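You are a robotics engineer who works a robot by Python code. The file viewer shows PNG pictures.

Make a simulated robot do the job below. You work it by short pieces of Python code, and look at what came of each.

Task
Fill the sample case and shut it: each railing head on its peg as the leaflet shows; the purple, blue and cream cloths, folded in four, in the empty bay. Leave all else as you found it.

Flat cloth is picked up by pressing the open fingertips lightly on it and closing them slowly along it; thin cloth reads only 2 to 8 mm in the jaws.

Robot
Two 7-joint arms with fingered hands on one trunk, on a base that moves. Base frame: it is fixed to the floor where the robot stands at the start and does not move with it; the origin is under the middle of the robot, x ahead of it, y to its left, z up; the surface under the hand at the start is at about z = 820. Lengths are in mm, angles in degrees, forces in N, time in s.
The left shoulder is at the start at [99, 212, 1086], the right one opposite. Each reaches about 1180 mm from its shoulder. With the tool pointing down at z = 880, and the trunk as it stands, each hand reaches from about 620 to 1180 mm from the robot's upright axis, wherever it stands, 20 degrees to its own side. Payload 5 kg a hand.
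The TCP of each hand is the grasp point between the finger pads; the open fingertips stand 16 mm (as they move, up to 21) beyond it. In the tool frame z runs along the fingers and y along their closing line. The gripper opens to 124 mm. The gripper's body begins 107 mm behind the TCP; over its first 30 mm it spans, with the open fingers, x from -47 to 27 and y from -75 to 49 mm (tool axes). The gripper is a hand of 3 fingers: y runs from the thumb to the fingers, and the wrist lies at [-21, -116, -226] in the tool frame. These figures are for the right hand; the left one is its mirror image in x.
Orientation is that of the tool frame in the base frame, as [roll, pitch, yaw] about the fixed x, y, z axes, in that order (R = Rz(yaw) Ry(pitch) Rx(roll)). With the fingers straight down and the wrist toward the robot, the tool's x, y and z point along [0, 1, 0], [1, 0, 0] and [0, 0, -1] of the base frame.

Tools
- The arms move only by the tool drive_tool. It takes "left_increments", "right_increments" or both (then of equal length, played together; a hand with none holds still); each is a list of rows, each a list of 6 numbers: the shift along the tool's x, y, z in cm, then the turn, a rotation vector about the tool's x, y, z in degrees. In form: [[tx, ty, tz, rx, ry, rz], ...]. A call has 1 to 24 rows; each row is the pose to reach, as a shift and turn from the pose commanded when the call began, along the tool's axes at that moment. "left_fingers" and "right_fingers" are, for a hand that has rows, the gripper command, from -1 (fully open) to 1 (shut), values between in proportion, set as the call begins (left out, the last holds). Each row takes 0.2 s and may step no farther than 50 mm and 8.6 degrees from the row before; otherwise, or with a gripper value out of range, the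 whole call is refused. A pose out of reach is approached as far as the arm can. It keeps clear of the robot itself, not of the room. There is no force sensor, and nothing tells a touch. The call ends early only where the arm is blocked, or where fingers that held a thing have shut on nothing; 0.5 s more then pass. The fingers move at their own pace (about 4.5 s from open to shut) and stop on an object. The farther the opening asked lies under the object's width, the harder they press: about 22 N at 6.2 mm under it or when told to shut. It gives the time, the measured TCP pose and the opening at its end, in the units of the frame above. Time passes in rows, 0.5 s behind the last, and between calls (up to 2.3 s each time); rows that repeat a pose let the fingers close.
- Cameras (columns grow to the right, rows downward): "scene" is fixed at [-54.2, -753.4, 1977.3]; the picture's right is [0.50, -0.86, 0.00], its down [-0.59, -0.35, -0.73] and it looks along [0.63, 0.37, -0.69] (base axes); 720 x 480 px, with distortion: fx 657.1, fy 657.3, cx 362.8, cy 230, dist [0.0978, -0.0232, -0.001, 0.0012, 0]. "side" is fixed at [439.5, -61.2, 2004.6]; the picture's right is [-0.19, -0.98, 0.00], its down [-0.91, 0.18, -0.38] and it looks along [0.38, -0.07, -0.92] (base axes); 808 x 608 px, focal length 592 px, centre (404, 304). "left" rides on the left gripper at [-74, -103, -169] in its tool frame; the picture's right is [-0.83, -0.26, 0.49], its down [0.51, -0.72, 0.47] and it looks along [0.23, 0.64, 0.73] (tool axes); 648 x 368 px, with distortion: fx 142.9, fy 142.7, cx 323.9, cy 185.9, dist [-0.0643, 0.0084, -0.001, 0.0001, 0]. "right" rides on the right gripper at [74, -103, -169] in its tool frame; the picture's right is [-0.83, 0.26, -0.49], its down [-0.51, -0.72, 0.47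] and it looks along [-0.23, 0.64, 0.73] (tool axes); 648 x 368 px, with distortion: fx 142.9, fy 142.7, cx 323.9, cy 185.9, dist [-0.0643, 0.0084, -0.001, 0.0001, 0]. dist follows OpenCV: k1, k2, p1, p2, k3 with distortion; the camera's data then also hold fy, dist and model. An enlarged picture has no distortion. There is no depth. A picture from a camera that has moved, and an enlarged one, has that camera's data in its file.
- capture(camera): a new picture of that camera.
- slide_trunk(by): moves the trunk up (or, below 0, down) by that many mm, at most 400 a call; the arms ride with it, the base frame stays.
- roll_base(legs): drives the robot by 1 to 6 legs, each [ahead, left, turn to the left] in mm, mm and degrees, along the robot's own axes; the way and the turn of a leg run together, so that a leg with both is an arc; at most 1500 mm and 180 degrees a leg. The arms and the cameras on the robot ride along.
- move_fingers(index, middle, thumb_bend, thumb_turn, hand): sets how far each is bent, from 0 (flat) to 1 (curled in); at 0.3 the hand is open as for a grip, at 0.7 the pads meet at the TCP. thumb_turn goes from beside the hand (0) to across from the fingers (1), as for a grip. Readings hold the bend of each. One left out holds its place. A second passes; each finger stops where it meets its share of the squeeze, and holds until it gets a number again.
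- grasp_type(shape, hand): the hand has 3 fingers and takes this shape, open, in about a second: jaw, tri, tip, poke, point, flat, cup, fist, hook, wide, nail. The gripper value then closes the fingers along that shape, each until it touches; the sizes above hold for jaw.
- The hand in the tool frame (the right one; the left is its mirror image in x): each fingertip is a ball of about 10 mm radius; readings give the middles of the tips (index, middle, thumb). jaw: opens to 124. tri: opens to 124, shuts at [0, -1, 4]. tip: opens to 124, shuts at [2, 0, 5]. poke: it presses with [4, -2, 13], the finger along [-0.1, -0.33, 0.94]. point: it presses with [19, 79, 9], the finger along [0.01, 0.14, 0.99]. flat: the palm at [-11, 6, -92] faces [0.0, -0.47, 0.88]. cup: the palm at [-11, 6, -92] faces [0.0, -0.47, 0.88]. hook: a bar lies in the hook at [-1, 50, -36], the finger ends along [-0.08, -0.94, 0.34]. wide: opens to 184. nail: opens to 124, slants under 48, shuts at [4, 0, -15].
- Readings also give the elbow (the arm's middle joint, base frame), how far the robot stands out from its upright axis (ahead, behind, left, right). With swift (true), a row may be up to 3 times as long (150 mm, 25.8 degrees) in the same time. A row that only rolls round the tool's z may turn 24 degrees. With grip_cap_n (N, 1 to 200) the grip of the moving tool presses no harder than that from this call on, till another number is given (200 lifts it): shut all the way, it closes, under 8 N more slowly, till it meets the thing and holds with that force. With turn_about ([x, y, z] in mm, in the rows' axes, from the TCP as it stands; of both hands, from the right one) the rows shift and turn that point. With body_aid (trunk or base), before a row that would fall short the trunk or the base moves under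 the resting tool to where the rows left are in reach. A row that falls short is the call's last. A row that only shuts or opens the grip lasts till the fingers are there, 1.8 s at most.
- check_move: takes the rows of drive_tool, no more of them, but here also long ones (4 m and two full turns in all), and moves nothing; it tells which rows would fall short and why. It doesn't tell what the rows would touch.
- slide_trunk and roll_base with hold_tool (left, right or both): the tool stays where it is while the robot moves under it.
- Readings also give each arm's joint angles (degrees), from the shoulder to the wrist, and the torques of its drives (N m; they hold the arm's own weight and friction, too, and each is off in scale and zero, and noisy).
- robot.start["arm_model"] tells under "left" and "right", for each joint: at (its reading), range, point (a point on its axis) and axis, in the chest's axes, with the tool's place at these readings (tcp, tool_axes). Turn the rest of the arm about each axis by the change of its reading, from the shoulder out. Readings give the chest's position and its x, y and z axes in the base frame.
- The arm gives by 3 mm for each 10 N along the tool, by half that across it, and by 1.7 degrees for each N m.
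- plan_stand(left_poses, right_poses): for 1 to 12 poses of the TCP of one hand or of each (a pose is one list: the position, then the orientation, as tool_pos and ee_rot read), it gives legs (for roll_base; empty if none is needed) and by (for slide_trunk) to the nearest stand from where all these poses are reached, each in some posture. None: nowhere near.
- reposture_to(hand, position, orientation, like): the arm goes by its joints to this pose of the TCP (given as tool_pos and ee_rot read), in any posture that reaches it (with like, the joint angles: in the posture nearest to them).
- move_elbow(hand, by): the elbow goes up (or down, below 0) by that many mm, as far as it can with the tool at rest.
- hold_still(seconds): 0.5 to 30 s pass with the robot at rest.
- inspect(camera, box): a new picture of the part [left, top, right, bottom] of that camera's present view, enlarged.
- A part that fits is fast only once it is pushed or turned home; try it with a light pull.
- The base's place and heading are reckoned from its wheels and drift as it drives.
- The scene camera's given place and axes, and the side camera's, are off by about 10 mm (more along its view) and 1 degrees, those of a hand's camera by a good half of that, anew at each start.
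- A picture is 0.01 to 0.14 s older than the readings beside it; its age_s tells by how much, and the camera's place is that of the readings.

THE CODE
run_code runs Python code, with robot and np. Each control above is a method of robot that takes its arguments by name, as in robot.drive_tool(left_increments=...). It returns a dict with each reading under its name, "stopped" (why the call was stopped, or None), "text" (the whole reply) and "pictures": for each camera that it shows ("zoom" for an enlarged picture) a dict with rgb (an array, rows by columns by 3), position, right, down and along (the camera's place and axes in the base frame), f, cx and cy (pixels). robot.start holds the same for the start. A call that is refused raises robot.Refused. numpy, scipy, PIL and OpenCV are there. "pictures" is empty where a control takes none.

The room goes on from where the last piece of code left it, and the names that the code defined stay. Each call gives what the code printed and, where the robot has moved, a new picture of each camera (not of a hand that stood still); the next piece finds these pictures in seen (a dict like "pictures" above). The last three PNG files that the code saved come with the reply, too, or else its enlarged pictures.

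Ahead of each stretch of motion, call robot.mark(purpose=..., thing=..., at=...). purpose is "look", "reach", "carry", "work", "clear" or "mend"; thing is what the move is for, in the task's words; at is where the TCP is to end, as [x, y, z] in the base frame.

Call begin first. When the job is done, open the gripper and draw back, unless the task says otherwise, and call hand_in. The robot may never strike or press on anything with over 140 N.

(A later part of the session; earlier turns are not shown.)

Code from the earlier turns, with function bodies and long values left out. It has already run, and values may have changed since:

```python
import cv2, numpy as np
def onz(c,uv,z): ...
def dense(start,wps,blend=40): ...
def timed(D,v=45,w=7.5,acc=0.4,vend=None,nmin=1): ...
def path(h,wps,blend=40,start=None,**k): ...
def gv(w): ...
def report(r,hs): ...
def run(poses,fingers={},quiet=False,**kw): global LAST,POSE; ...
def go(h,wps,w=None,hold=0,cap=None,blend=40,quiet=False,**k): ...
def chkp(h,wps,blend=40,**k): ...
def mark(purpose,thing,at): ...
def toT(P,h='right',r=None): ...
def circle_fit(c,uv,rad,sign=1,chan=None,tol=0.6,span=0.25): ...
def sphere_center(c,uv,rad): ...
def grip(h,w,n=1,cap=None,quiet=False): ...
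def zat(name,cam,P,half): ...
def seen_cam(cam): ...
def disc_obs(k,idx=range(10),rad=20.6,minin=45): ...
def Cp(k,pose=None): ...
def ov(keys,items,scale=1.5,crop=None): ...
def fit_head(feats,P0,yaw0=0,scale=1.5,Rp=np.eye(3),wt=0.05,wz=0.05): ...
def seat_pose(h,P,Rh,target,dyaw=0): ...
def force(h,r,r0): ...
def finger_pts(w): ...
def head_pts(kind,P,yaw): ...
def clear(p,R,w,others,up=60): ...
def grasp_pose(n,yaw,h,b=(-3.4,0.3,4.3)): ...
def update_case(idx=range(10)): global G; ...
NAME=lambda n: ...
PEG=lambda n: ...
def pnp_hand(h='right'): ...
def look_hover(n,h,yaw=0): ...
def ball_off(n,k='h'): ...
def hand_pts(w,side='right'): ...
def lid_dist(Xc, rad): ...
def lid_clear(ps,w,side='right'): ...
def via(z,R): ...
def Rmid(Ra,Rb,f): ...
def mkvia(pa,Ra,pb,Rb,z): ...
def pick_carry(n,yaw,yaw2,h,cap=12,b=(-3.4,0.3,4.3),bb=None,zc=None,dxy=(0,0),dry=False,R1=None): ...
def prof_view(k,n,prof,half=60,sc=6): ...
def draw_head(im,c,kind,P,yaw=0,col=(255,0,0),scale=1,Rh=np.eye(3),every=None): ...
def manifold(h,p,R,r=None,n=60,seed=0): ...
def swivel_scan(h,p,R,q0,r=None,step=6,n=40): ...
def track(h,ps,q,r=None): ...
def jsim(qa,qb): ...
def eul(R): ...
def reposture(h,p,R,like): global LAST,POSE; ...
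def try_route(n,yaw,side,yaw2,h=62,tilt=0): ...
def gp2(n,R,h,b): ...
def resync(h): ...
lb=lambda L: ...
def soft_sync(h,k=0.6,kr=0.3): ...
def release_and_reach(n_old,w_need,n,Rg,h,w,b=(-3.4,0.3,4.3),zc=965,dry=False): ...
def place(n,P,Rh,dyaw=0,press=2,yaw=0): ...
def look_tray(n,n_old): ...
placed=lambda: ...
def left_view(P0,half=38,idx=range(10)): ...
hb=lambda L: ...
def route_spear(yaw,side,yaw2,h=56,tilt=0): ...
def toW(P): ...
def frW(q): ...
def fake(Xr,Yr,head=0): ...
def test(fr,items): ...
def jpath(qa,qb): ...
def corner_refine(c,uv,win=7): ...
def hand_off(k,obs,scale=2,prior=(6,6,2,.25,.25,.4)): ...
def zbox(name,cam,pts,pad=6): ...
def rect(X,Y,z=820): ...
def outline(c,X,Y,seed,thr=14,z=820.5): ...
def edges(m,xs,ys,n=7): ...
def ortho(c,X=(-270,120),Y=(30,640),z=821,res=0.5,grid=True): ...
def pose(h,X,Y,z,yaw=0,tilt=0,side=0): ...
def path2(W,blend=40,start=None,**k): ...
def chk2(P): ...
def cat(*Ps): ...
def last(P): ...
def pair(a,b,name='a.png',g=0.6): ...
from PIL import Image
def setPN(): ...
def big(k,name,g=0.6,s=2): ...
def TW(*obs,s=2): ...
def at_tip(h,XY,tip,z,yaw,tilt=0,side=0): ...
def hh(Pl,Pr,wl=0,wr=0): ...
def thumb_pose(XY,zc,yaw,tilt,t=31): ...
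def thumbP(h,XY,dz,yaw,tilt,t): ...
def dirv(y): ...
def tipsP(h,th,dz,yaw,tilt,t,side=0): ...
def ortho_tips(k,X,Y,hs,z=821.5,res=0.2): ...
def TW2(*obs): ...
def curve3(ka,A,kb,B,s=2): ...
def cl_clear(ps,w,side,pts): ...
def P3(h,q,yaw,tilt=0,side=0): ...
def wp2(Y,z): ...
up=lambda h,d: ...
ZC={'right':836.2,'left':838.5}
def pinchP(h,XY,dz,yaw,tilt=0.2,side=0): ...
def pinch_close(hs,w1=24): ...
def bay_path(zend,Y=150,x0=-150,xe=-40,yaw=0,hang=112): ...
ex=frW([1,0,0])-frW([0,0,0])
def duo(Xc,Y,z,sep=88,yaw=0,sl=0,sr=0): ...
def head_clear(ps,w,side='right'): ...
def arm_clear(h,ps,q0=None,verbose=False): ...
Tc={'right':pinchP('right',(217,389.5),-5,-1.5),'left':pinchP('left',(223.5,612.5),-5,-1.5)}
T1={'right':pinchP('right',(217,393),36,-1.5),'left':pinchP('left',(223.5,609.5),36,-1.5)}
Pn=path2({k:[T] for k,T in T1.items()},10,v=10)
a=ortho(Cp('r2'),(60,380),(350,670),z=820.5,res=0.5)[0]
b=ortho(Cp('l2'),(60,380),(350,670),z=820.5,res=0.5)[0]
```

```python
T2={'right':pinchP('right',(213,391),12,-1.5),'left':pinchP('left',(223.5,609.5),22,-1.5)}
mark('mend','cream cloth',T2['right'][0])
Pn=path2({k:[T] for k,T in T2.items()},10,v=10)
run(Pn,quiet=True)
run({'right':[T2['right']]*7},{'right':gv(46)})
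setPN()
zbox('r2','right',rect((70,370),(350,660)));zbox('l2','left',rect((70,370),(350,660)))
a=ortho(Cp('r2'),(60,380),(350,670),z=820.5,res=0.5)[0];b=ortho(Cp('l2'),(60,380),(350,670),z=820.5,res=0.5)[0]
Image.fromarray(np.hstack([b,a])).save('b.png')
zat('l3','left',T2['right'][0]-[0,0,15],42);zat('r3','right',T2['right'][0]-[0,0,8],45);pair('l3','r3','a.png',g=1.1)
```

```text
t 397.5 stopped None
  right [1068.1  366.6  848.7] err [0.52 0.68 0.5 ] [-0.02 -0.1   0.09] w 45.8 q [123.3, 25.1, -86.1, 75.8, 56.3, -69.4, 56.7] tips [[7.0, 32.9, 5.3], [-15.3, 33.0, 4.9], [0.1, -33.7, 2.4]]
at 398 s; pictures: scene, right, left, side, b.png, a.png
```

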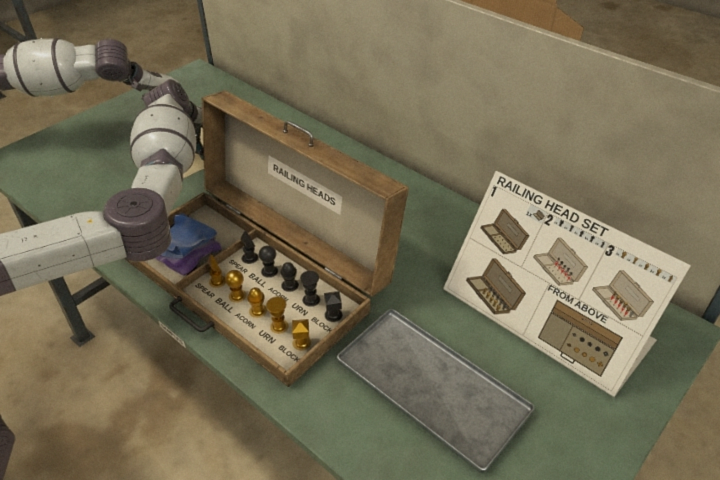

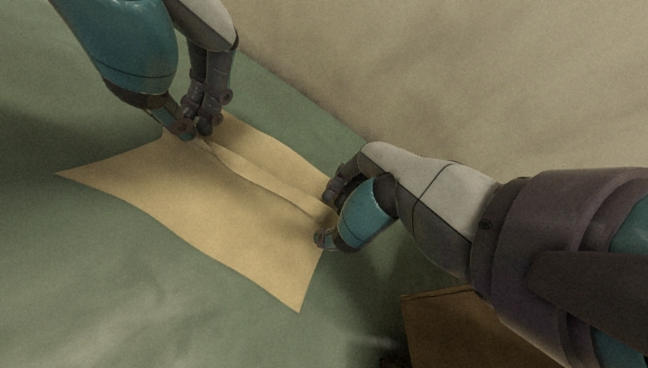

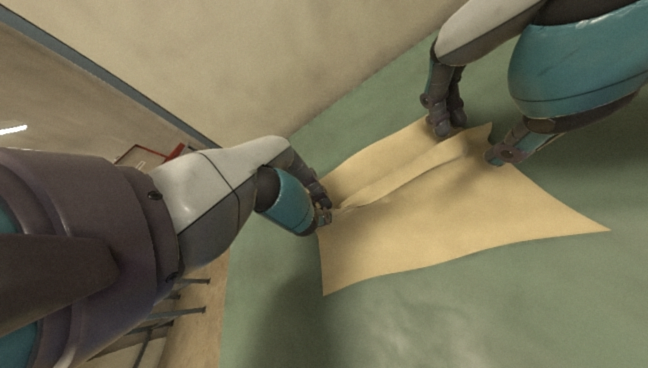

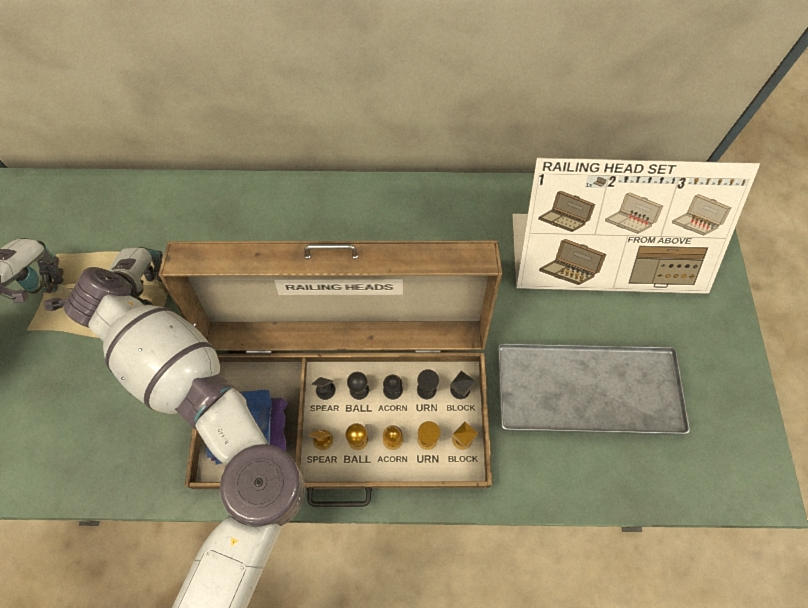

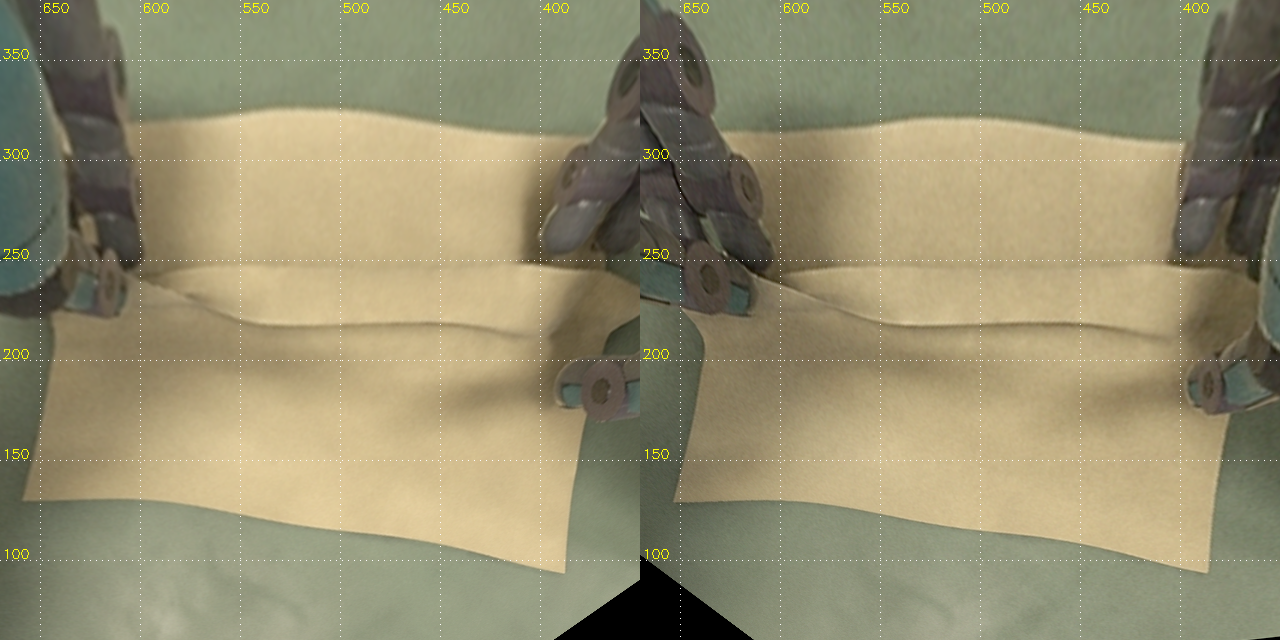

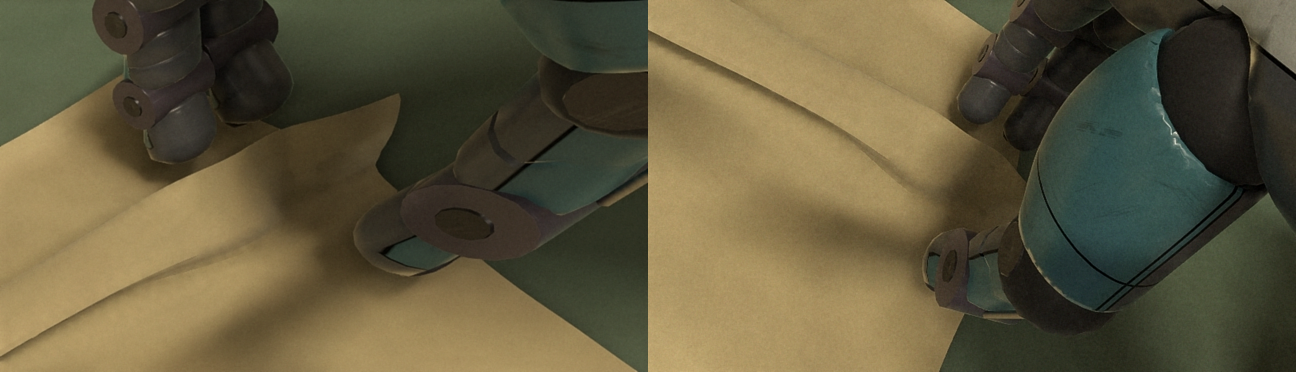

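```python
A=pinchP('right',(214,391),-1.5,-1.5,tilt=5);B=pinchP('right',(223,391),-2.5,-1.5,tilt=4)
mark('mend','cream cloth',B[0])
run({'right':path('right',[A],v=8,vend=0.25)+[A]})
ps=[(A[0]+(B[0]-A[0])*f,A[1] if f<.5 else B[1]) for f in(.2,.4,.6,.8,1)]
run({'right':ps},{'right':gv(21)})
setPN()
zbox('r2','right',rect((70,370),(350,660)));zbox('l2','left',rect((70,370),(350,660)))
a=ortho(Cp('r2'),(60,380),(350,670),z=820.5,res=0.5)[0];b=ortho(Cp('l2'),(60,380),(350,670),z=820.5,res=0.5)[0]
Image.fromarray(np.hstack([b,a])).save('b.png')
zat('l3','left',B[0],36);zat('r3','right',B[0],40);pair('l3','r3','a.png',g=1.0)
```

```text
t 398.7 stopped None
  right [1068.3  365.6  838.5] err [-0.26 -0.12  3.8 ] [-0.03  0.31  0.09] w 45.8 q [122.0, 26.5, -86.8, 79.2, 50.5, -67.3, 60.7] tips [[7.0, 32.9, 5.3], [-15.3, 33.0, 4.9], [0.1, -33.7, 2.4]]
t 400.2 stopped None
  right [1077.5  363.9  834.1] err [0.13 0.   0.4 ] [-0.02 -0.1   0.19] w 18.1 q [121.8, 25.6, -86.5, 76.8, 51.2, -66.6, 59.2] tips [[8.2, 12.1, 3.3], [-15.4, 14.3, 2.1], [1.1, -9.0, 0.5]]
at 401 s; pictures: scene, right, side, b.png, a.png
```

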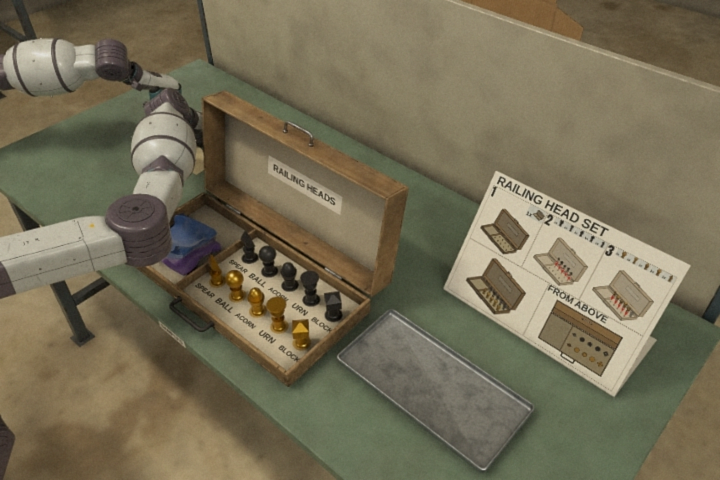

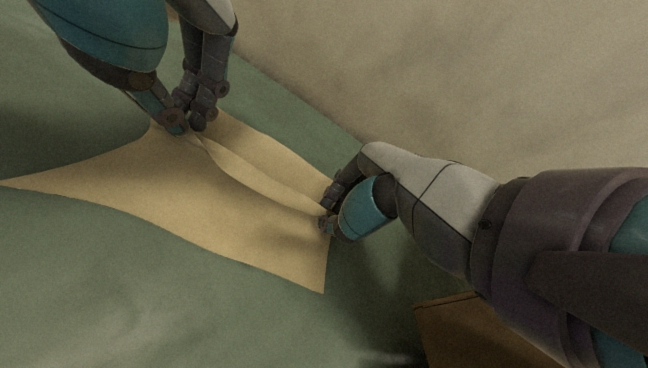

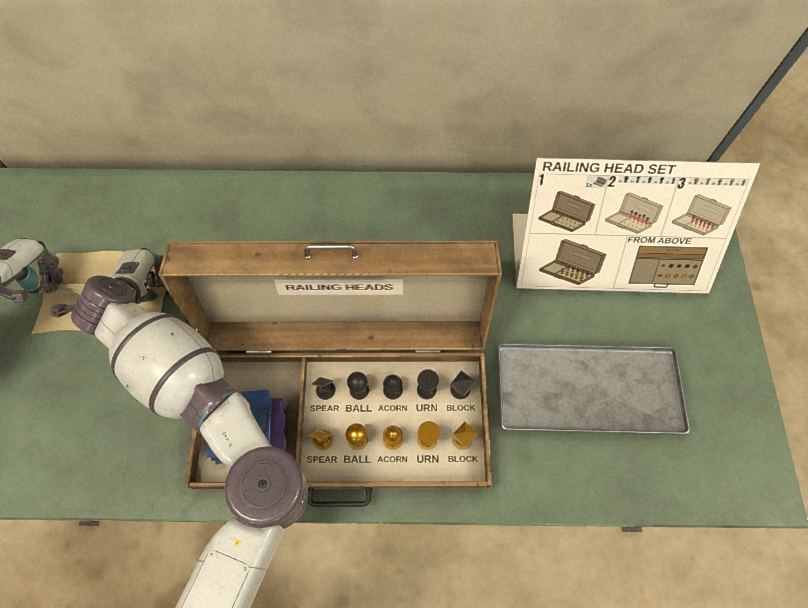

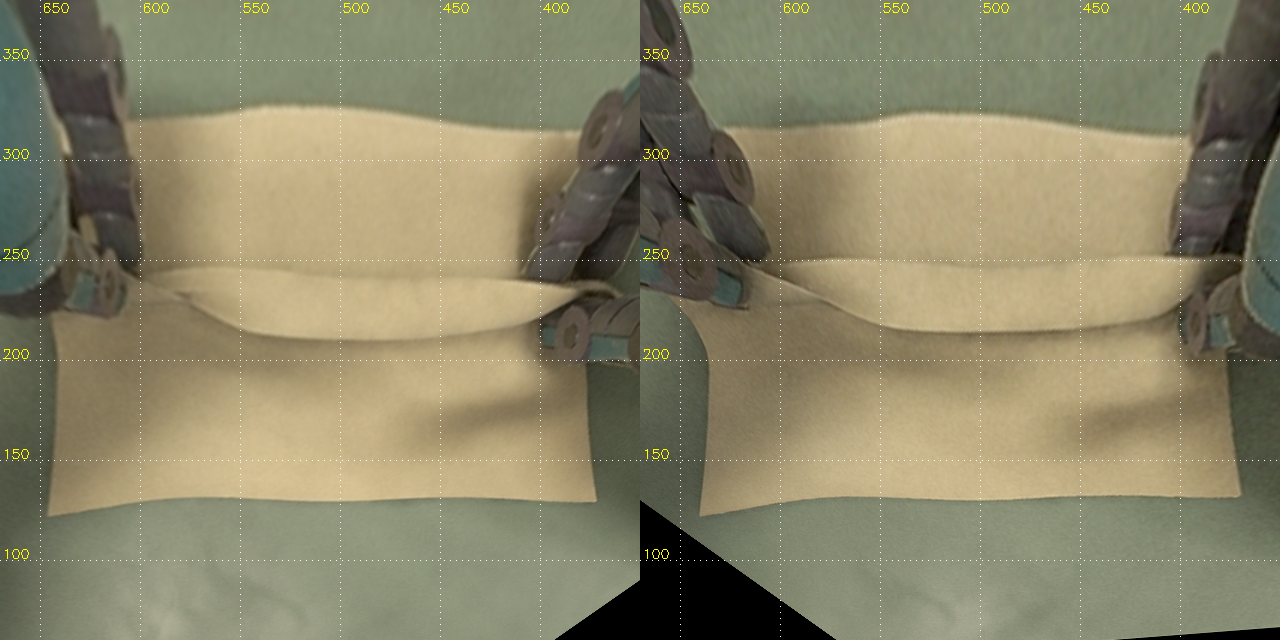

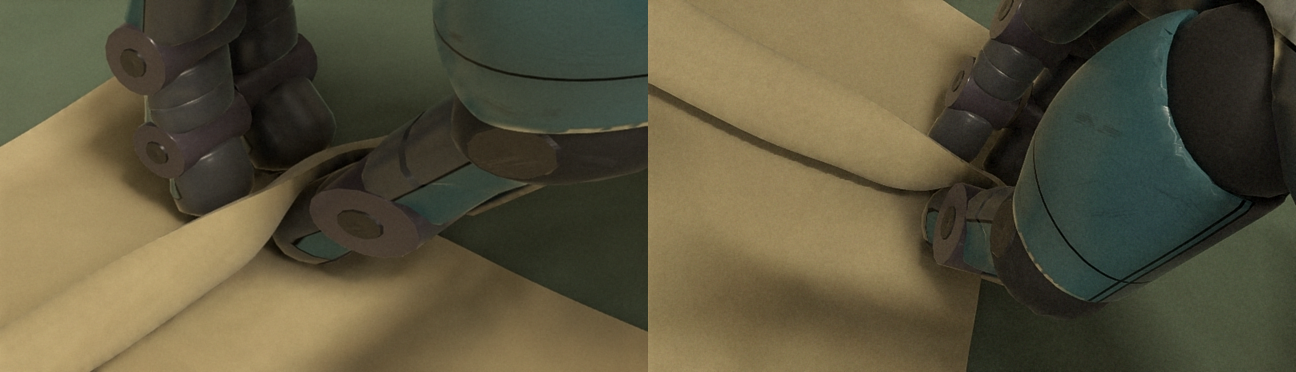

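```python
mark('work','cream cloth',B[0])
r=run({'right':[(B[0]+[0,0,2],B[1])]*4},{'right':1.0})
T1={'right':pinchP('right',(222,394),50,-1),'left':pinchP('left',(223.5,609),58,-1)}
Pn=path2({k:[T] for k,T in T1.items()},10,v=10)
r=run(Pn)
setPN();zat('r','right',T1['right'][0],50);zat('l','left',T1['left'][0],50);pair('l','r','a.png',g=0.9)
zbox('r2','right',rect((70,370),(350,660)));zbox('l2','left',rect((70,370),(350,660)));pair('l2','r2','c.png',g=0.9)
a=ortho(Cp('r2'),(60,380),(350,670),z=820.5,res=0.5)[0];b=ortho(Cp('l2'),(60,380),(350,670),z=820.5,res=0.5)[0]
Image.fromarray(np.hstack([b,a])).save('b.png')
```

```text
t 402.0 stopped None
  right [1078.1  363.9  835.9] err [0.73 0.   0.2 ] [-0.05 -0.19  0.09] w 6.4 q [121.8, 25.6, -86.4, 76.8, 51.3, -66.7, 59.2] tips [[8.2, 10.1, 3.8], [-15.1, 7.4, 2.8], [0.2, -9.1, 0.3]]
t 404.1 stopped None
  right [1077.1  367.2  886.3] err [0.13 0.16 0.1 ] [-0.07 -0.29  0.09] w 5.2 q [125.1, 24.1, -84.4, 73.8, 57.9, -71.0, 53.9] tips [[8.2, 10.1, 3.8], [-14.7, 6.9, 3.3], [0.2, -9.1, 0.3]]
  left [1124.1  570.1  896.2] err [-0.06 -0.25 -0.3 ] [ 0.12  0.08 -0.21] w 2.2 q [123.1, 33.9, -79.6, 75.6, 60.6, -69.5, 43.1] tips [[-7.5, 9.2, 5.0], [15.7, 5.5, 3.6], [-0.5, -8.6, 2.5]]
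at 404 s; pictures: scene, right, left, side, a.png, c.png, b.png
```

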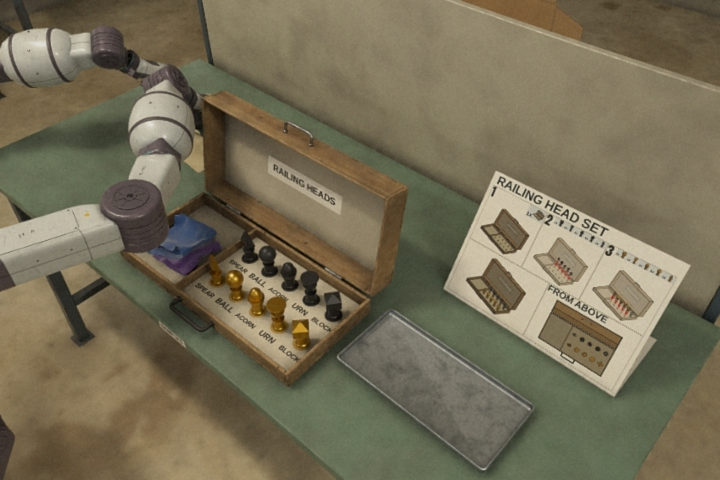

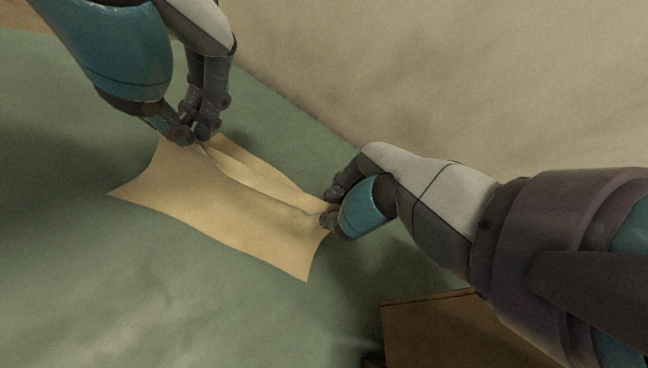

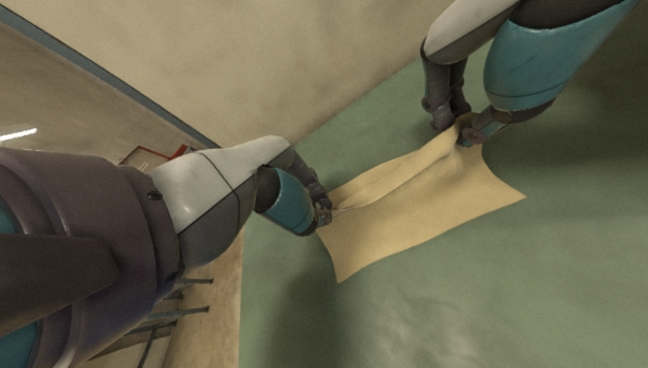

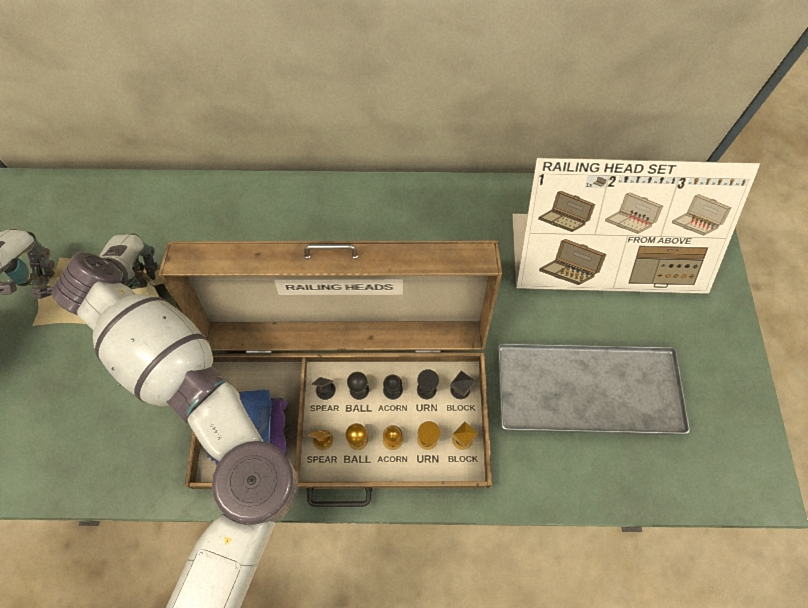

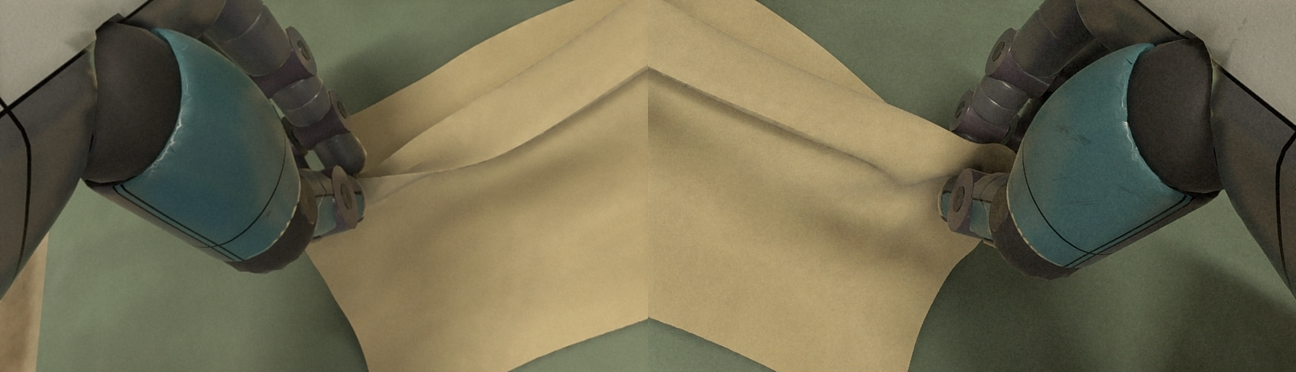

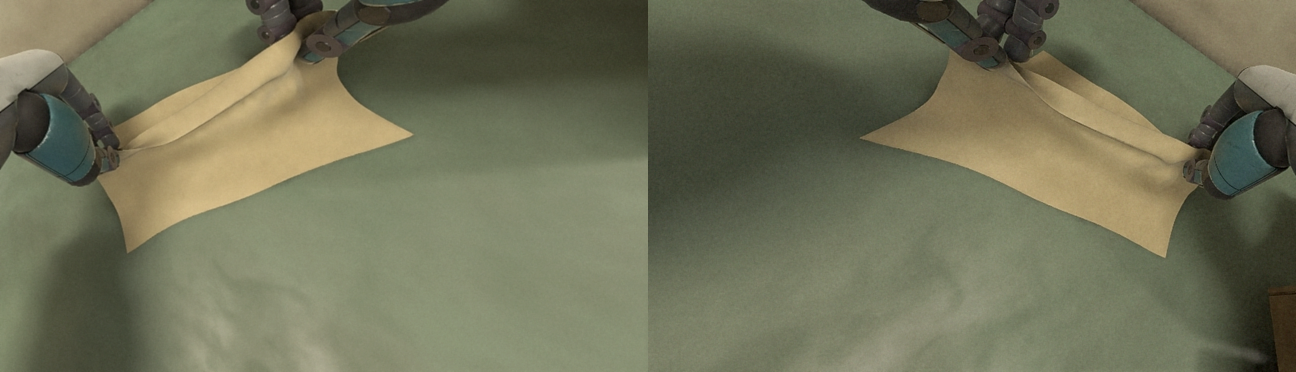

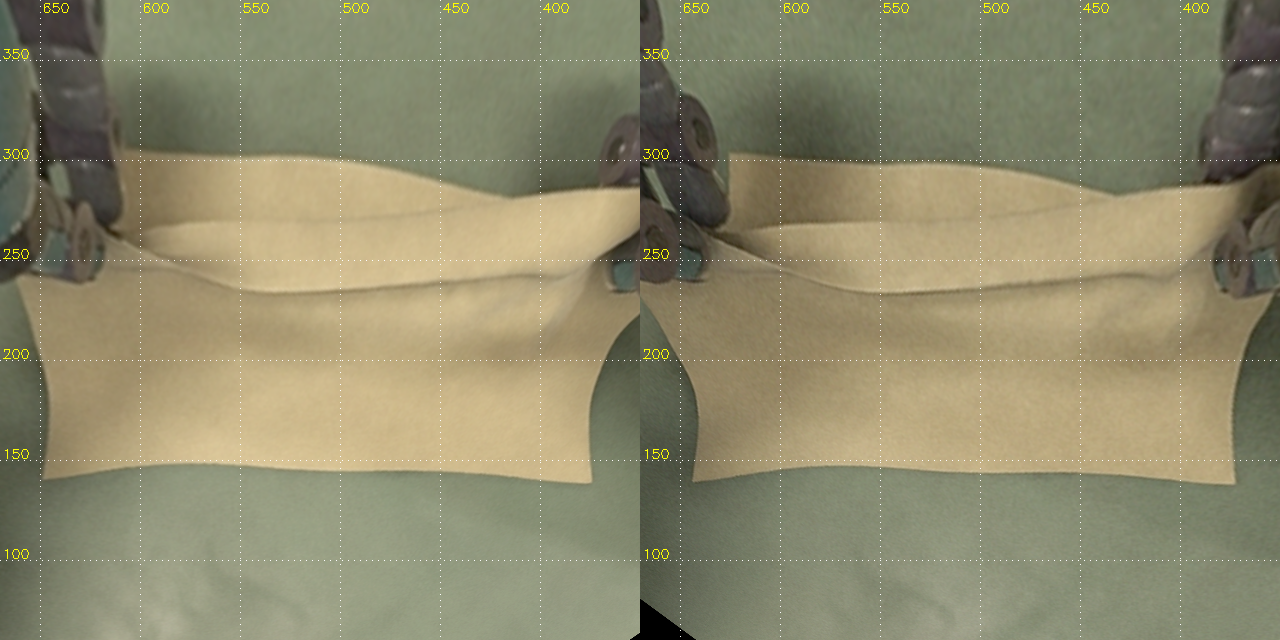

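```python
def both(X,z,dzr=-14,Yr=395,Yl=609,dxr=0,tilt=0.2):
    return {'right':pinchP('right',(X+dxr,Yr),z+dzr-838.5,0,tilt),'left':pinchP('left',(X,Yl),z-838.5,0,tilt)}
S=[both(215,985),both(110,1000),both(30,992)]
Pn=path2({k:[s[k] for s in S] for k in('left','right')},45,v=24)
print(len(Pn['right']),min(arm_clear('right',Pn['right'][::3])))
assert chk2(Pn)
mark('work','cream cloth',S[-1]['right'][0])
r=run(Pn)
setPN()
zbox('r2','right',[frW([x,y,z]) for x in(0,60) for y in(355,650) for z in(845,990)]);zbox('l2','left',[frW([x,y,z]) for x in(0,60) for y in(355,650) for z in(845,990)]);pair('l2','r2','a.png',g=0.9)
zbox('c','scene',[frW([x,y,z]) for x in(0,60) for y in(355,650) for z in(845,990)]);big('c','b.png',s=1,g=0.8)
zbox('s','side',[frW([x,y,z]) for x in(0,60) for y in(355,650) for z in(845,990)]);big('s','c.png',s=1,g=0.8)
```

```text
13 38.0
13 rows: every row is in reach
t 407.3 stopped None
  left [934.9 609.2 991.6] err [ 0.16 -0.34 -0.4 ] [-0.02 -0.1  -0.21] w 2.2 q [129.4, 48.5, -77.2, 109.3, 64.6, -84.9, 59.6] tips [[-7.5, 9.2, 5.0], [15.7, 5.5, 3.6], [-0.5, -8.6, 2.5]]
  right [889.  406.8 975.5] err [-0.1  -0.13 -0.2 ] [-0.04 -0.2   0.09] w 5.1 q [131.4, 36.5, -81.8, 107.5, 62.2, -86.5, 69.6] tips [[8.2, 10.1, 3.8], [-14.7, 6.9, 3.3], [0.2, -9.1, 0.3]]
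at 409 s; pictures: scene, right, left, side, a.png, b.png, c.png
```

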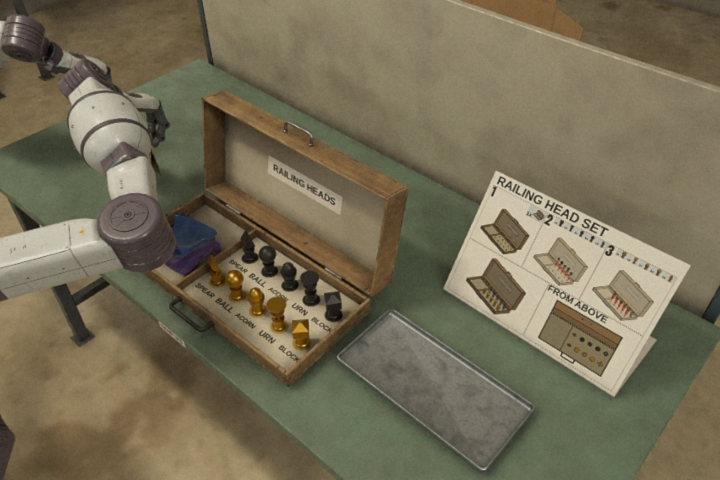

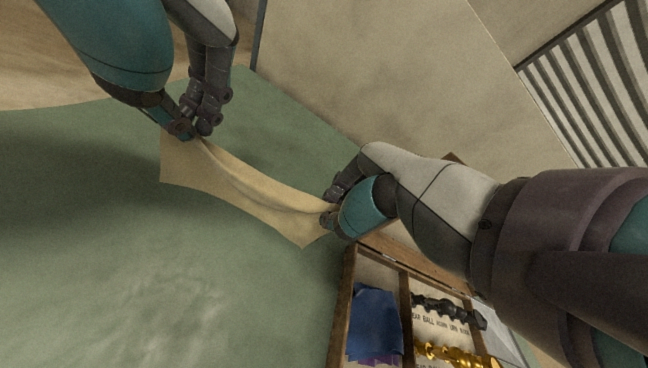

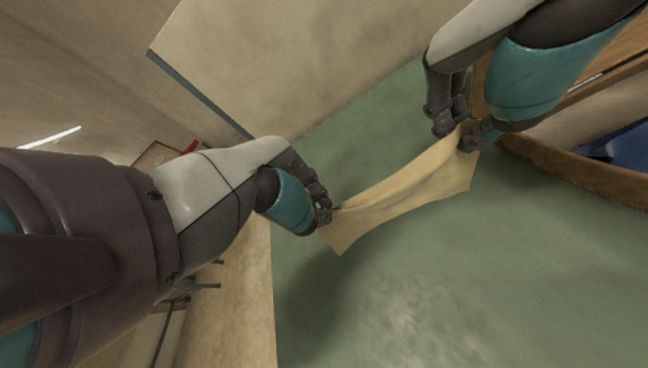

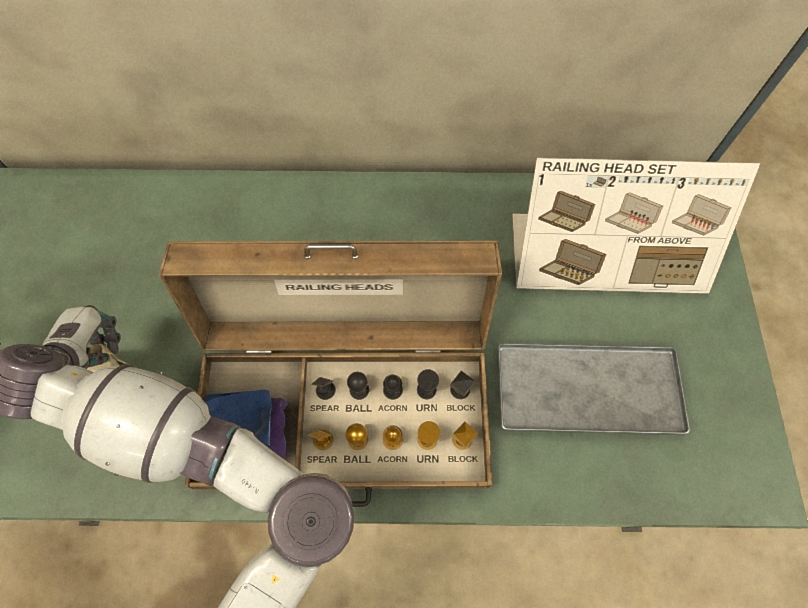

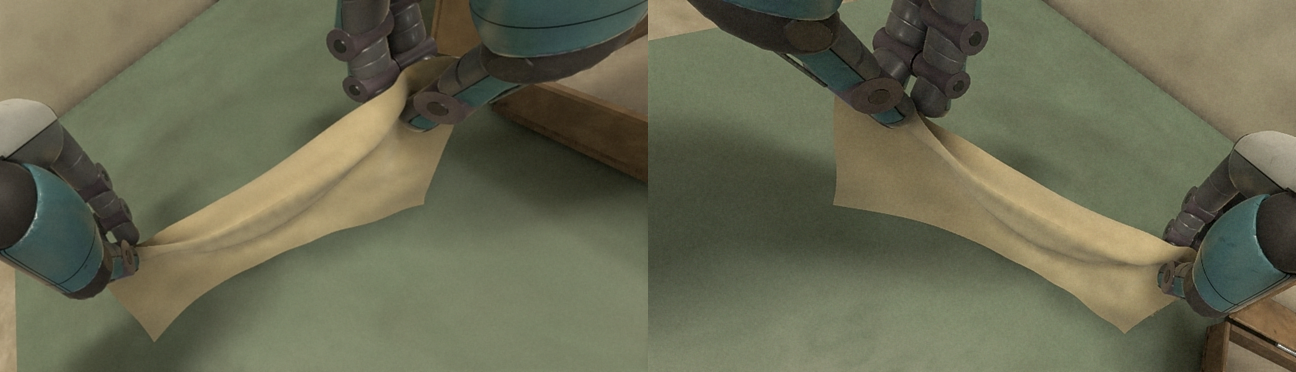

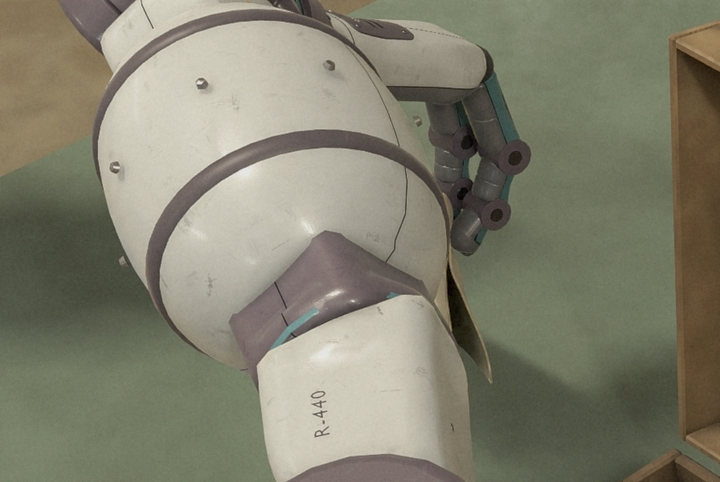

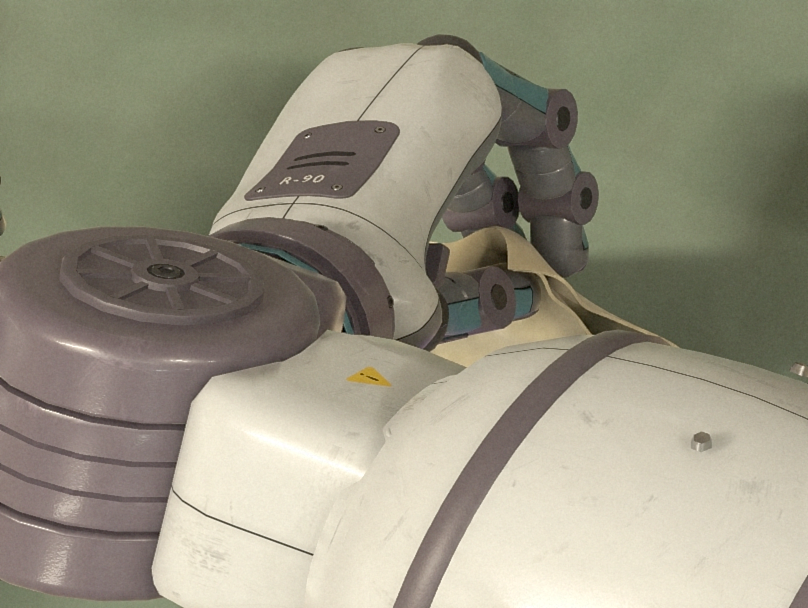

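```python
print('near-left',TW2(('l2',(155,341),1),('r2',(834-648,205),1)))
print('near-right',TW2(('l2',(424,204),1),('r2',(1125-648,333),1)))
print('far-right',TW2(('c',(491,383),1),('s',(672,344),1)))
c=Cp('c')
for z in(850,860,870,880):print(z,toW(onz(c,np.array((491,383.)),z)).round())
zbox('r3','right',rect((-190,70),(50,255),845));big('r3','a.png',s=2,g=0.55)
```

```text
near-left (array([ -4.4, 651.7, 857.2]), [0.2, 0.2])
near-right (array([  7.9, 375.9, 845.9]), [1.8, 1.8])
far-right (array([ 34.1, 389.8, 862.1]), [2.0, 2.0])
850 [ 40. 405. 850.]
860 [ 33. 393. 860.]
870 [ 27. 381. 870.]
880 [ 21. 369. 880.]
at 409 s; pictures: a.png
```

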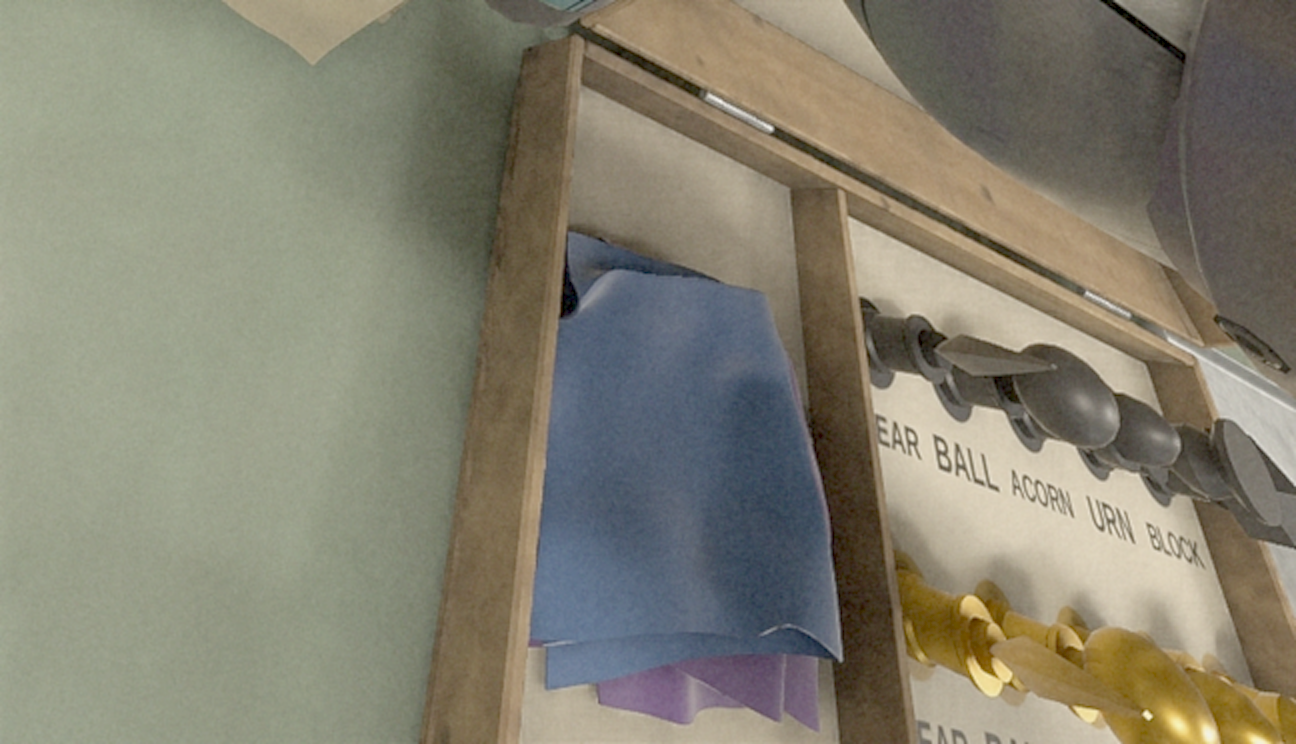

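```python
def LR(xl,zl,xr,zr,Yr=395,Yl=609): return {'left':pinchP('left',(xl,Yl),zl-ZC['left'],0),'right':pinchP('right',(xr,Yr),zr-ZC['right'],0)}
S=[LR(28,962,30,949),LR(-10,951,0,939),LR(-24,938,-4,921)]
Pn=path2({k:[s[k] for s in S] for k in('left','right')},10,v=13)
S2=[LR(-102,ZC['left']+24,-76,ZC['right']+22),LR(-128,ZC['left']+5,-98,ZC['right']+5)]
P2=path2({k:[s[k] for s in S2] for k in('left','right')},18,start=S[-1],v=20,vend=0.25)
assert chk2({k:Pn[k]+P2[k]+[(P2[k][-1][0]-ex*28,P2[k][-1][1])] for k in Pn})
print(min(hh(a,b,20,20)[0] for a,b in zip(Pn['left']+P2['left'],Pn['right']+P2['right'])))
mark('work','cream cloth',S2[-1]['right'][0])
r=run(Pn)
setPN()
bx=[frW([x,y,z]) for x in(-50,40) for y in(355,660) for z in(820,930)]
zbox('r2','right',bx);zbox('l2','left',bx);pair('l2','r2','a.png',g=1.0)
zbox('c','scene',bx);big('c','b.png',s=1,g=0.8)
zbox('s','side',bx);big('s','c.png',s=1,g=0.8)
```

```text
20 rows: every row is in reach
16.9
t 410.9 stopped None
  left [882.4 620.3 937.7] err [ 0.54 -0.18 -0.3 ] [-0.02 -0.1  -0.21] w 2.2 q [125.0, 52.7, -78.4, 119.2, 60.5, -84.2, 65.8] tips [[-7.5, 9.2, 5.0], [15.7, 5.5, 3.6], [-0.5, -8.6, 2.5]]
  right [855.8 413.9 921. ] err [-0.    0.08  0.  ] [-0.04 -0.2  -0.01] w 5.1 q [127.4, 38.6, -83.8, 114.0, 57.6, -85.9, 74.7] tips [[8.2, 10.1, 3.8], [-14.7, 6.9, 3.3], [0.2, -9.1, 0.3]]
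at 411 s; pictures: scene, right, left, side, a.png, b.png, c.png
```

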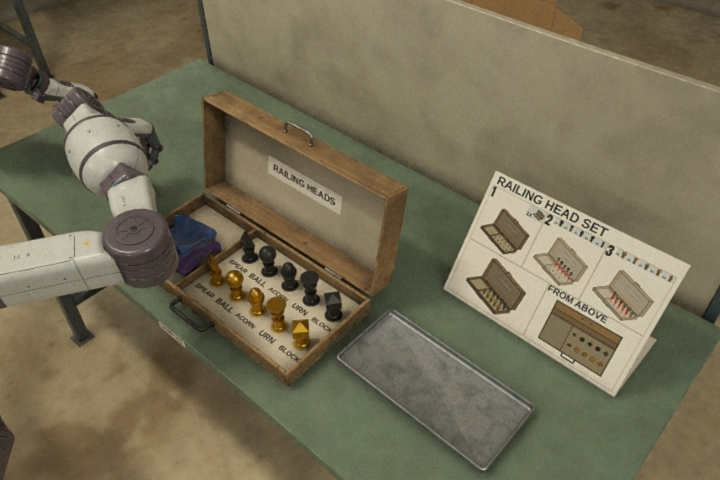

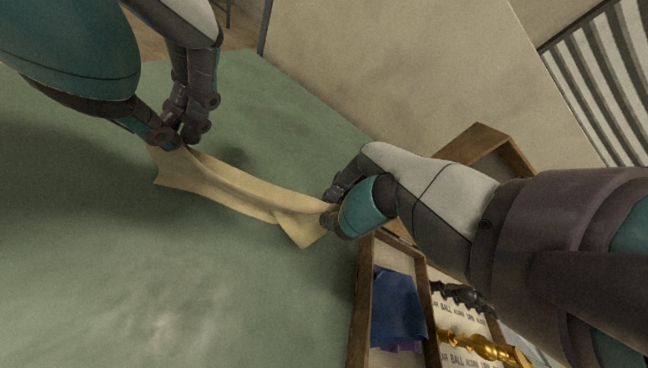

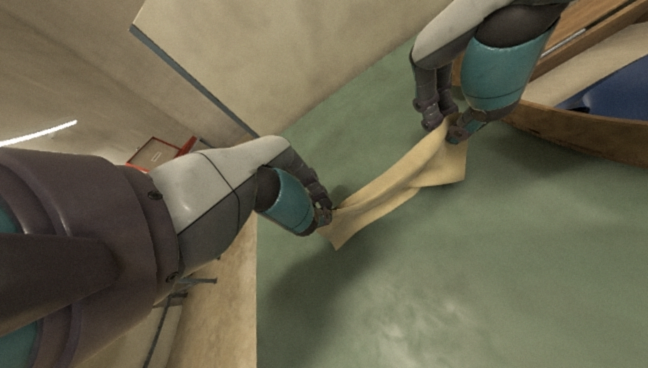

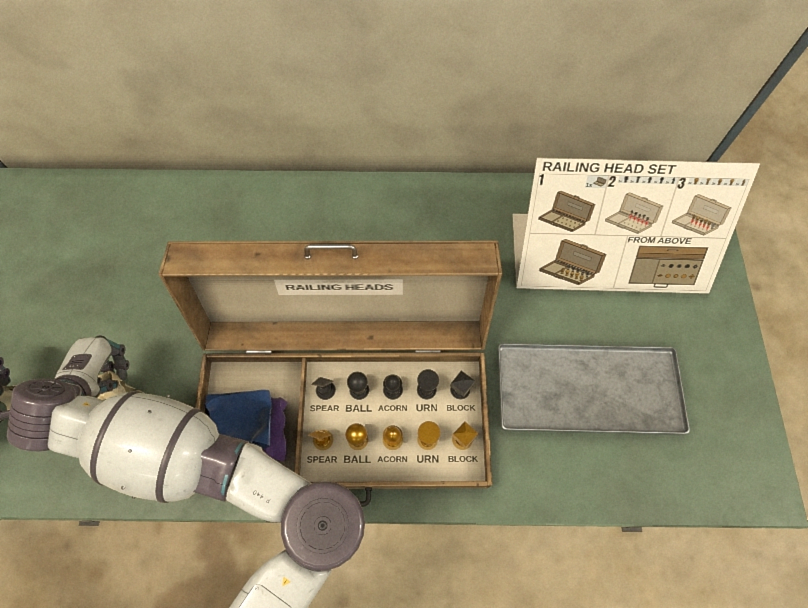

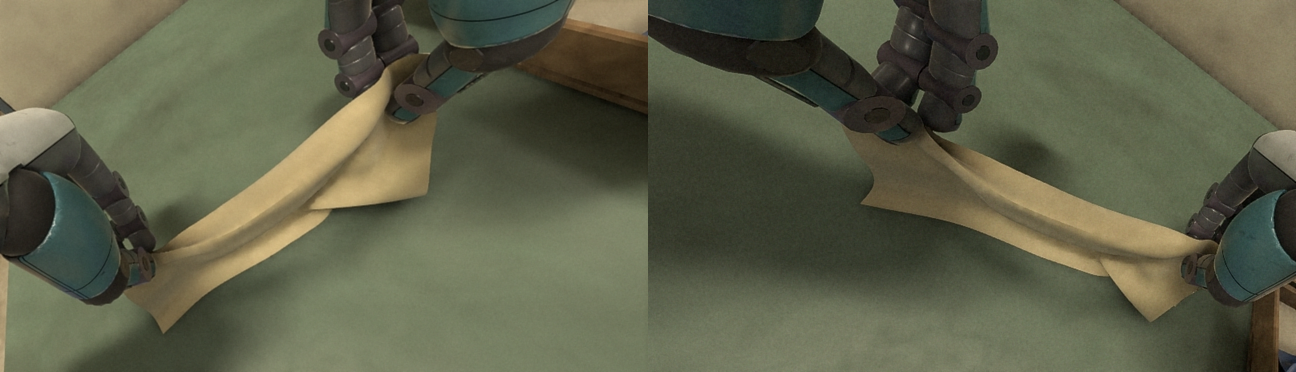

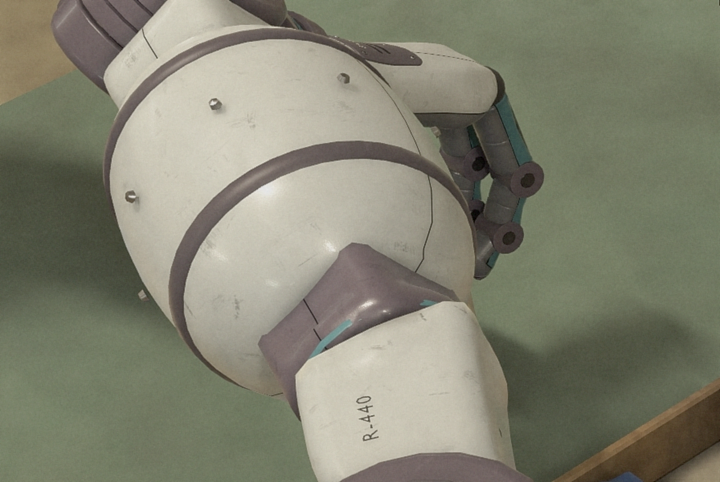

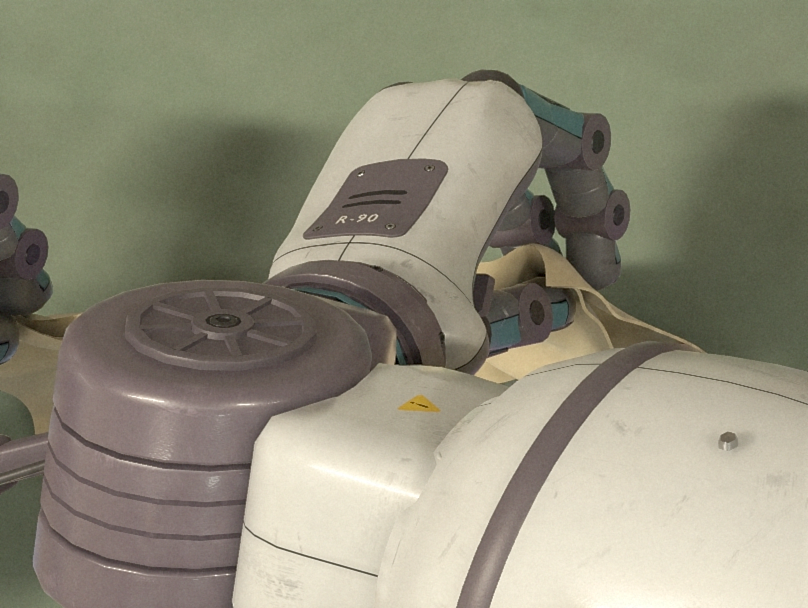

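```python
print('near-left',TW2(('l2',(164,332),1),('r2',(860-648,204),1)))
print('near-right',TW2(('l2',(428,194),1),('r2',(1151-648,321),1)))
print('kink',TW2(('l2',(308,209),1),('r2',(1100-648,259),1)))
print('edge',TW2(('l2',(330,212),1),('r2',(1108-648,275),1)))
zbox('r4','right',[frW([x,y,z]) for x in(-50,20) for y in(360,480) for z in(820,900)]);big('r4','a.png',s=2,g=1.0)
zbox('l4','left',[frW([x,y,z]) for x in(-50,20) for y in(360,480) for z in(820,900)]);zbox('r5','right',[frW([x,y,z]) for x in(-60,10) for y in(560,660) for z in(820,900)]);pair('l4','r5','b.png',g=0.9)
```

```text
near-left (array([-46.4, 650.4, 812.7]), [1.6, 1.6])
near-right (array([-38.2, 387.3, 827.7]), [0.5, 0.5])
kink (array([ -3. , 464. , 827.2]), [0.6, 0.6])
edge (array([ -9.8, 447.3, 814. ]), [0.3, 0.3])
at 411 s; pictures: a.png, b.png
```

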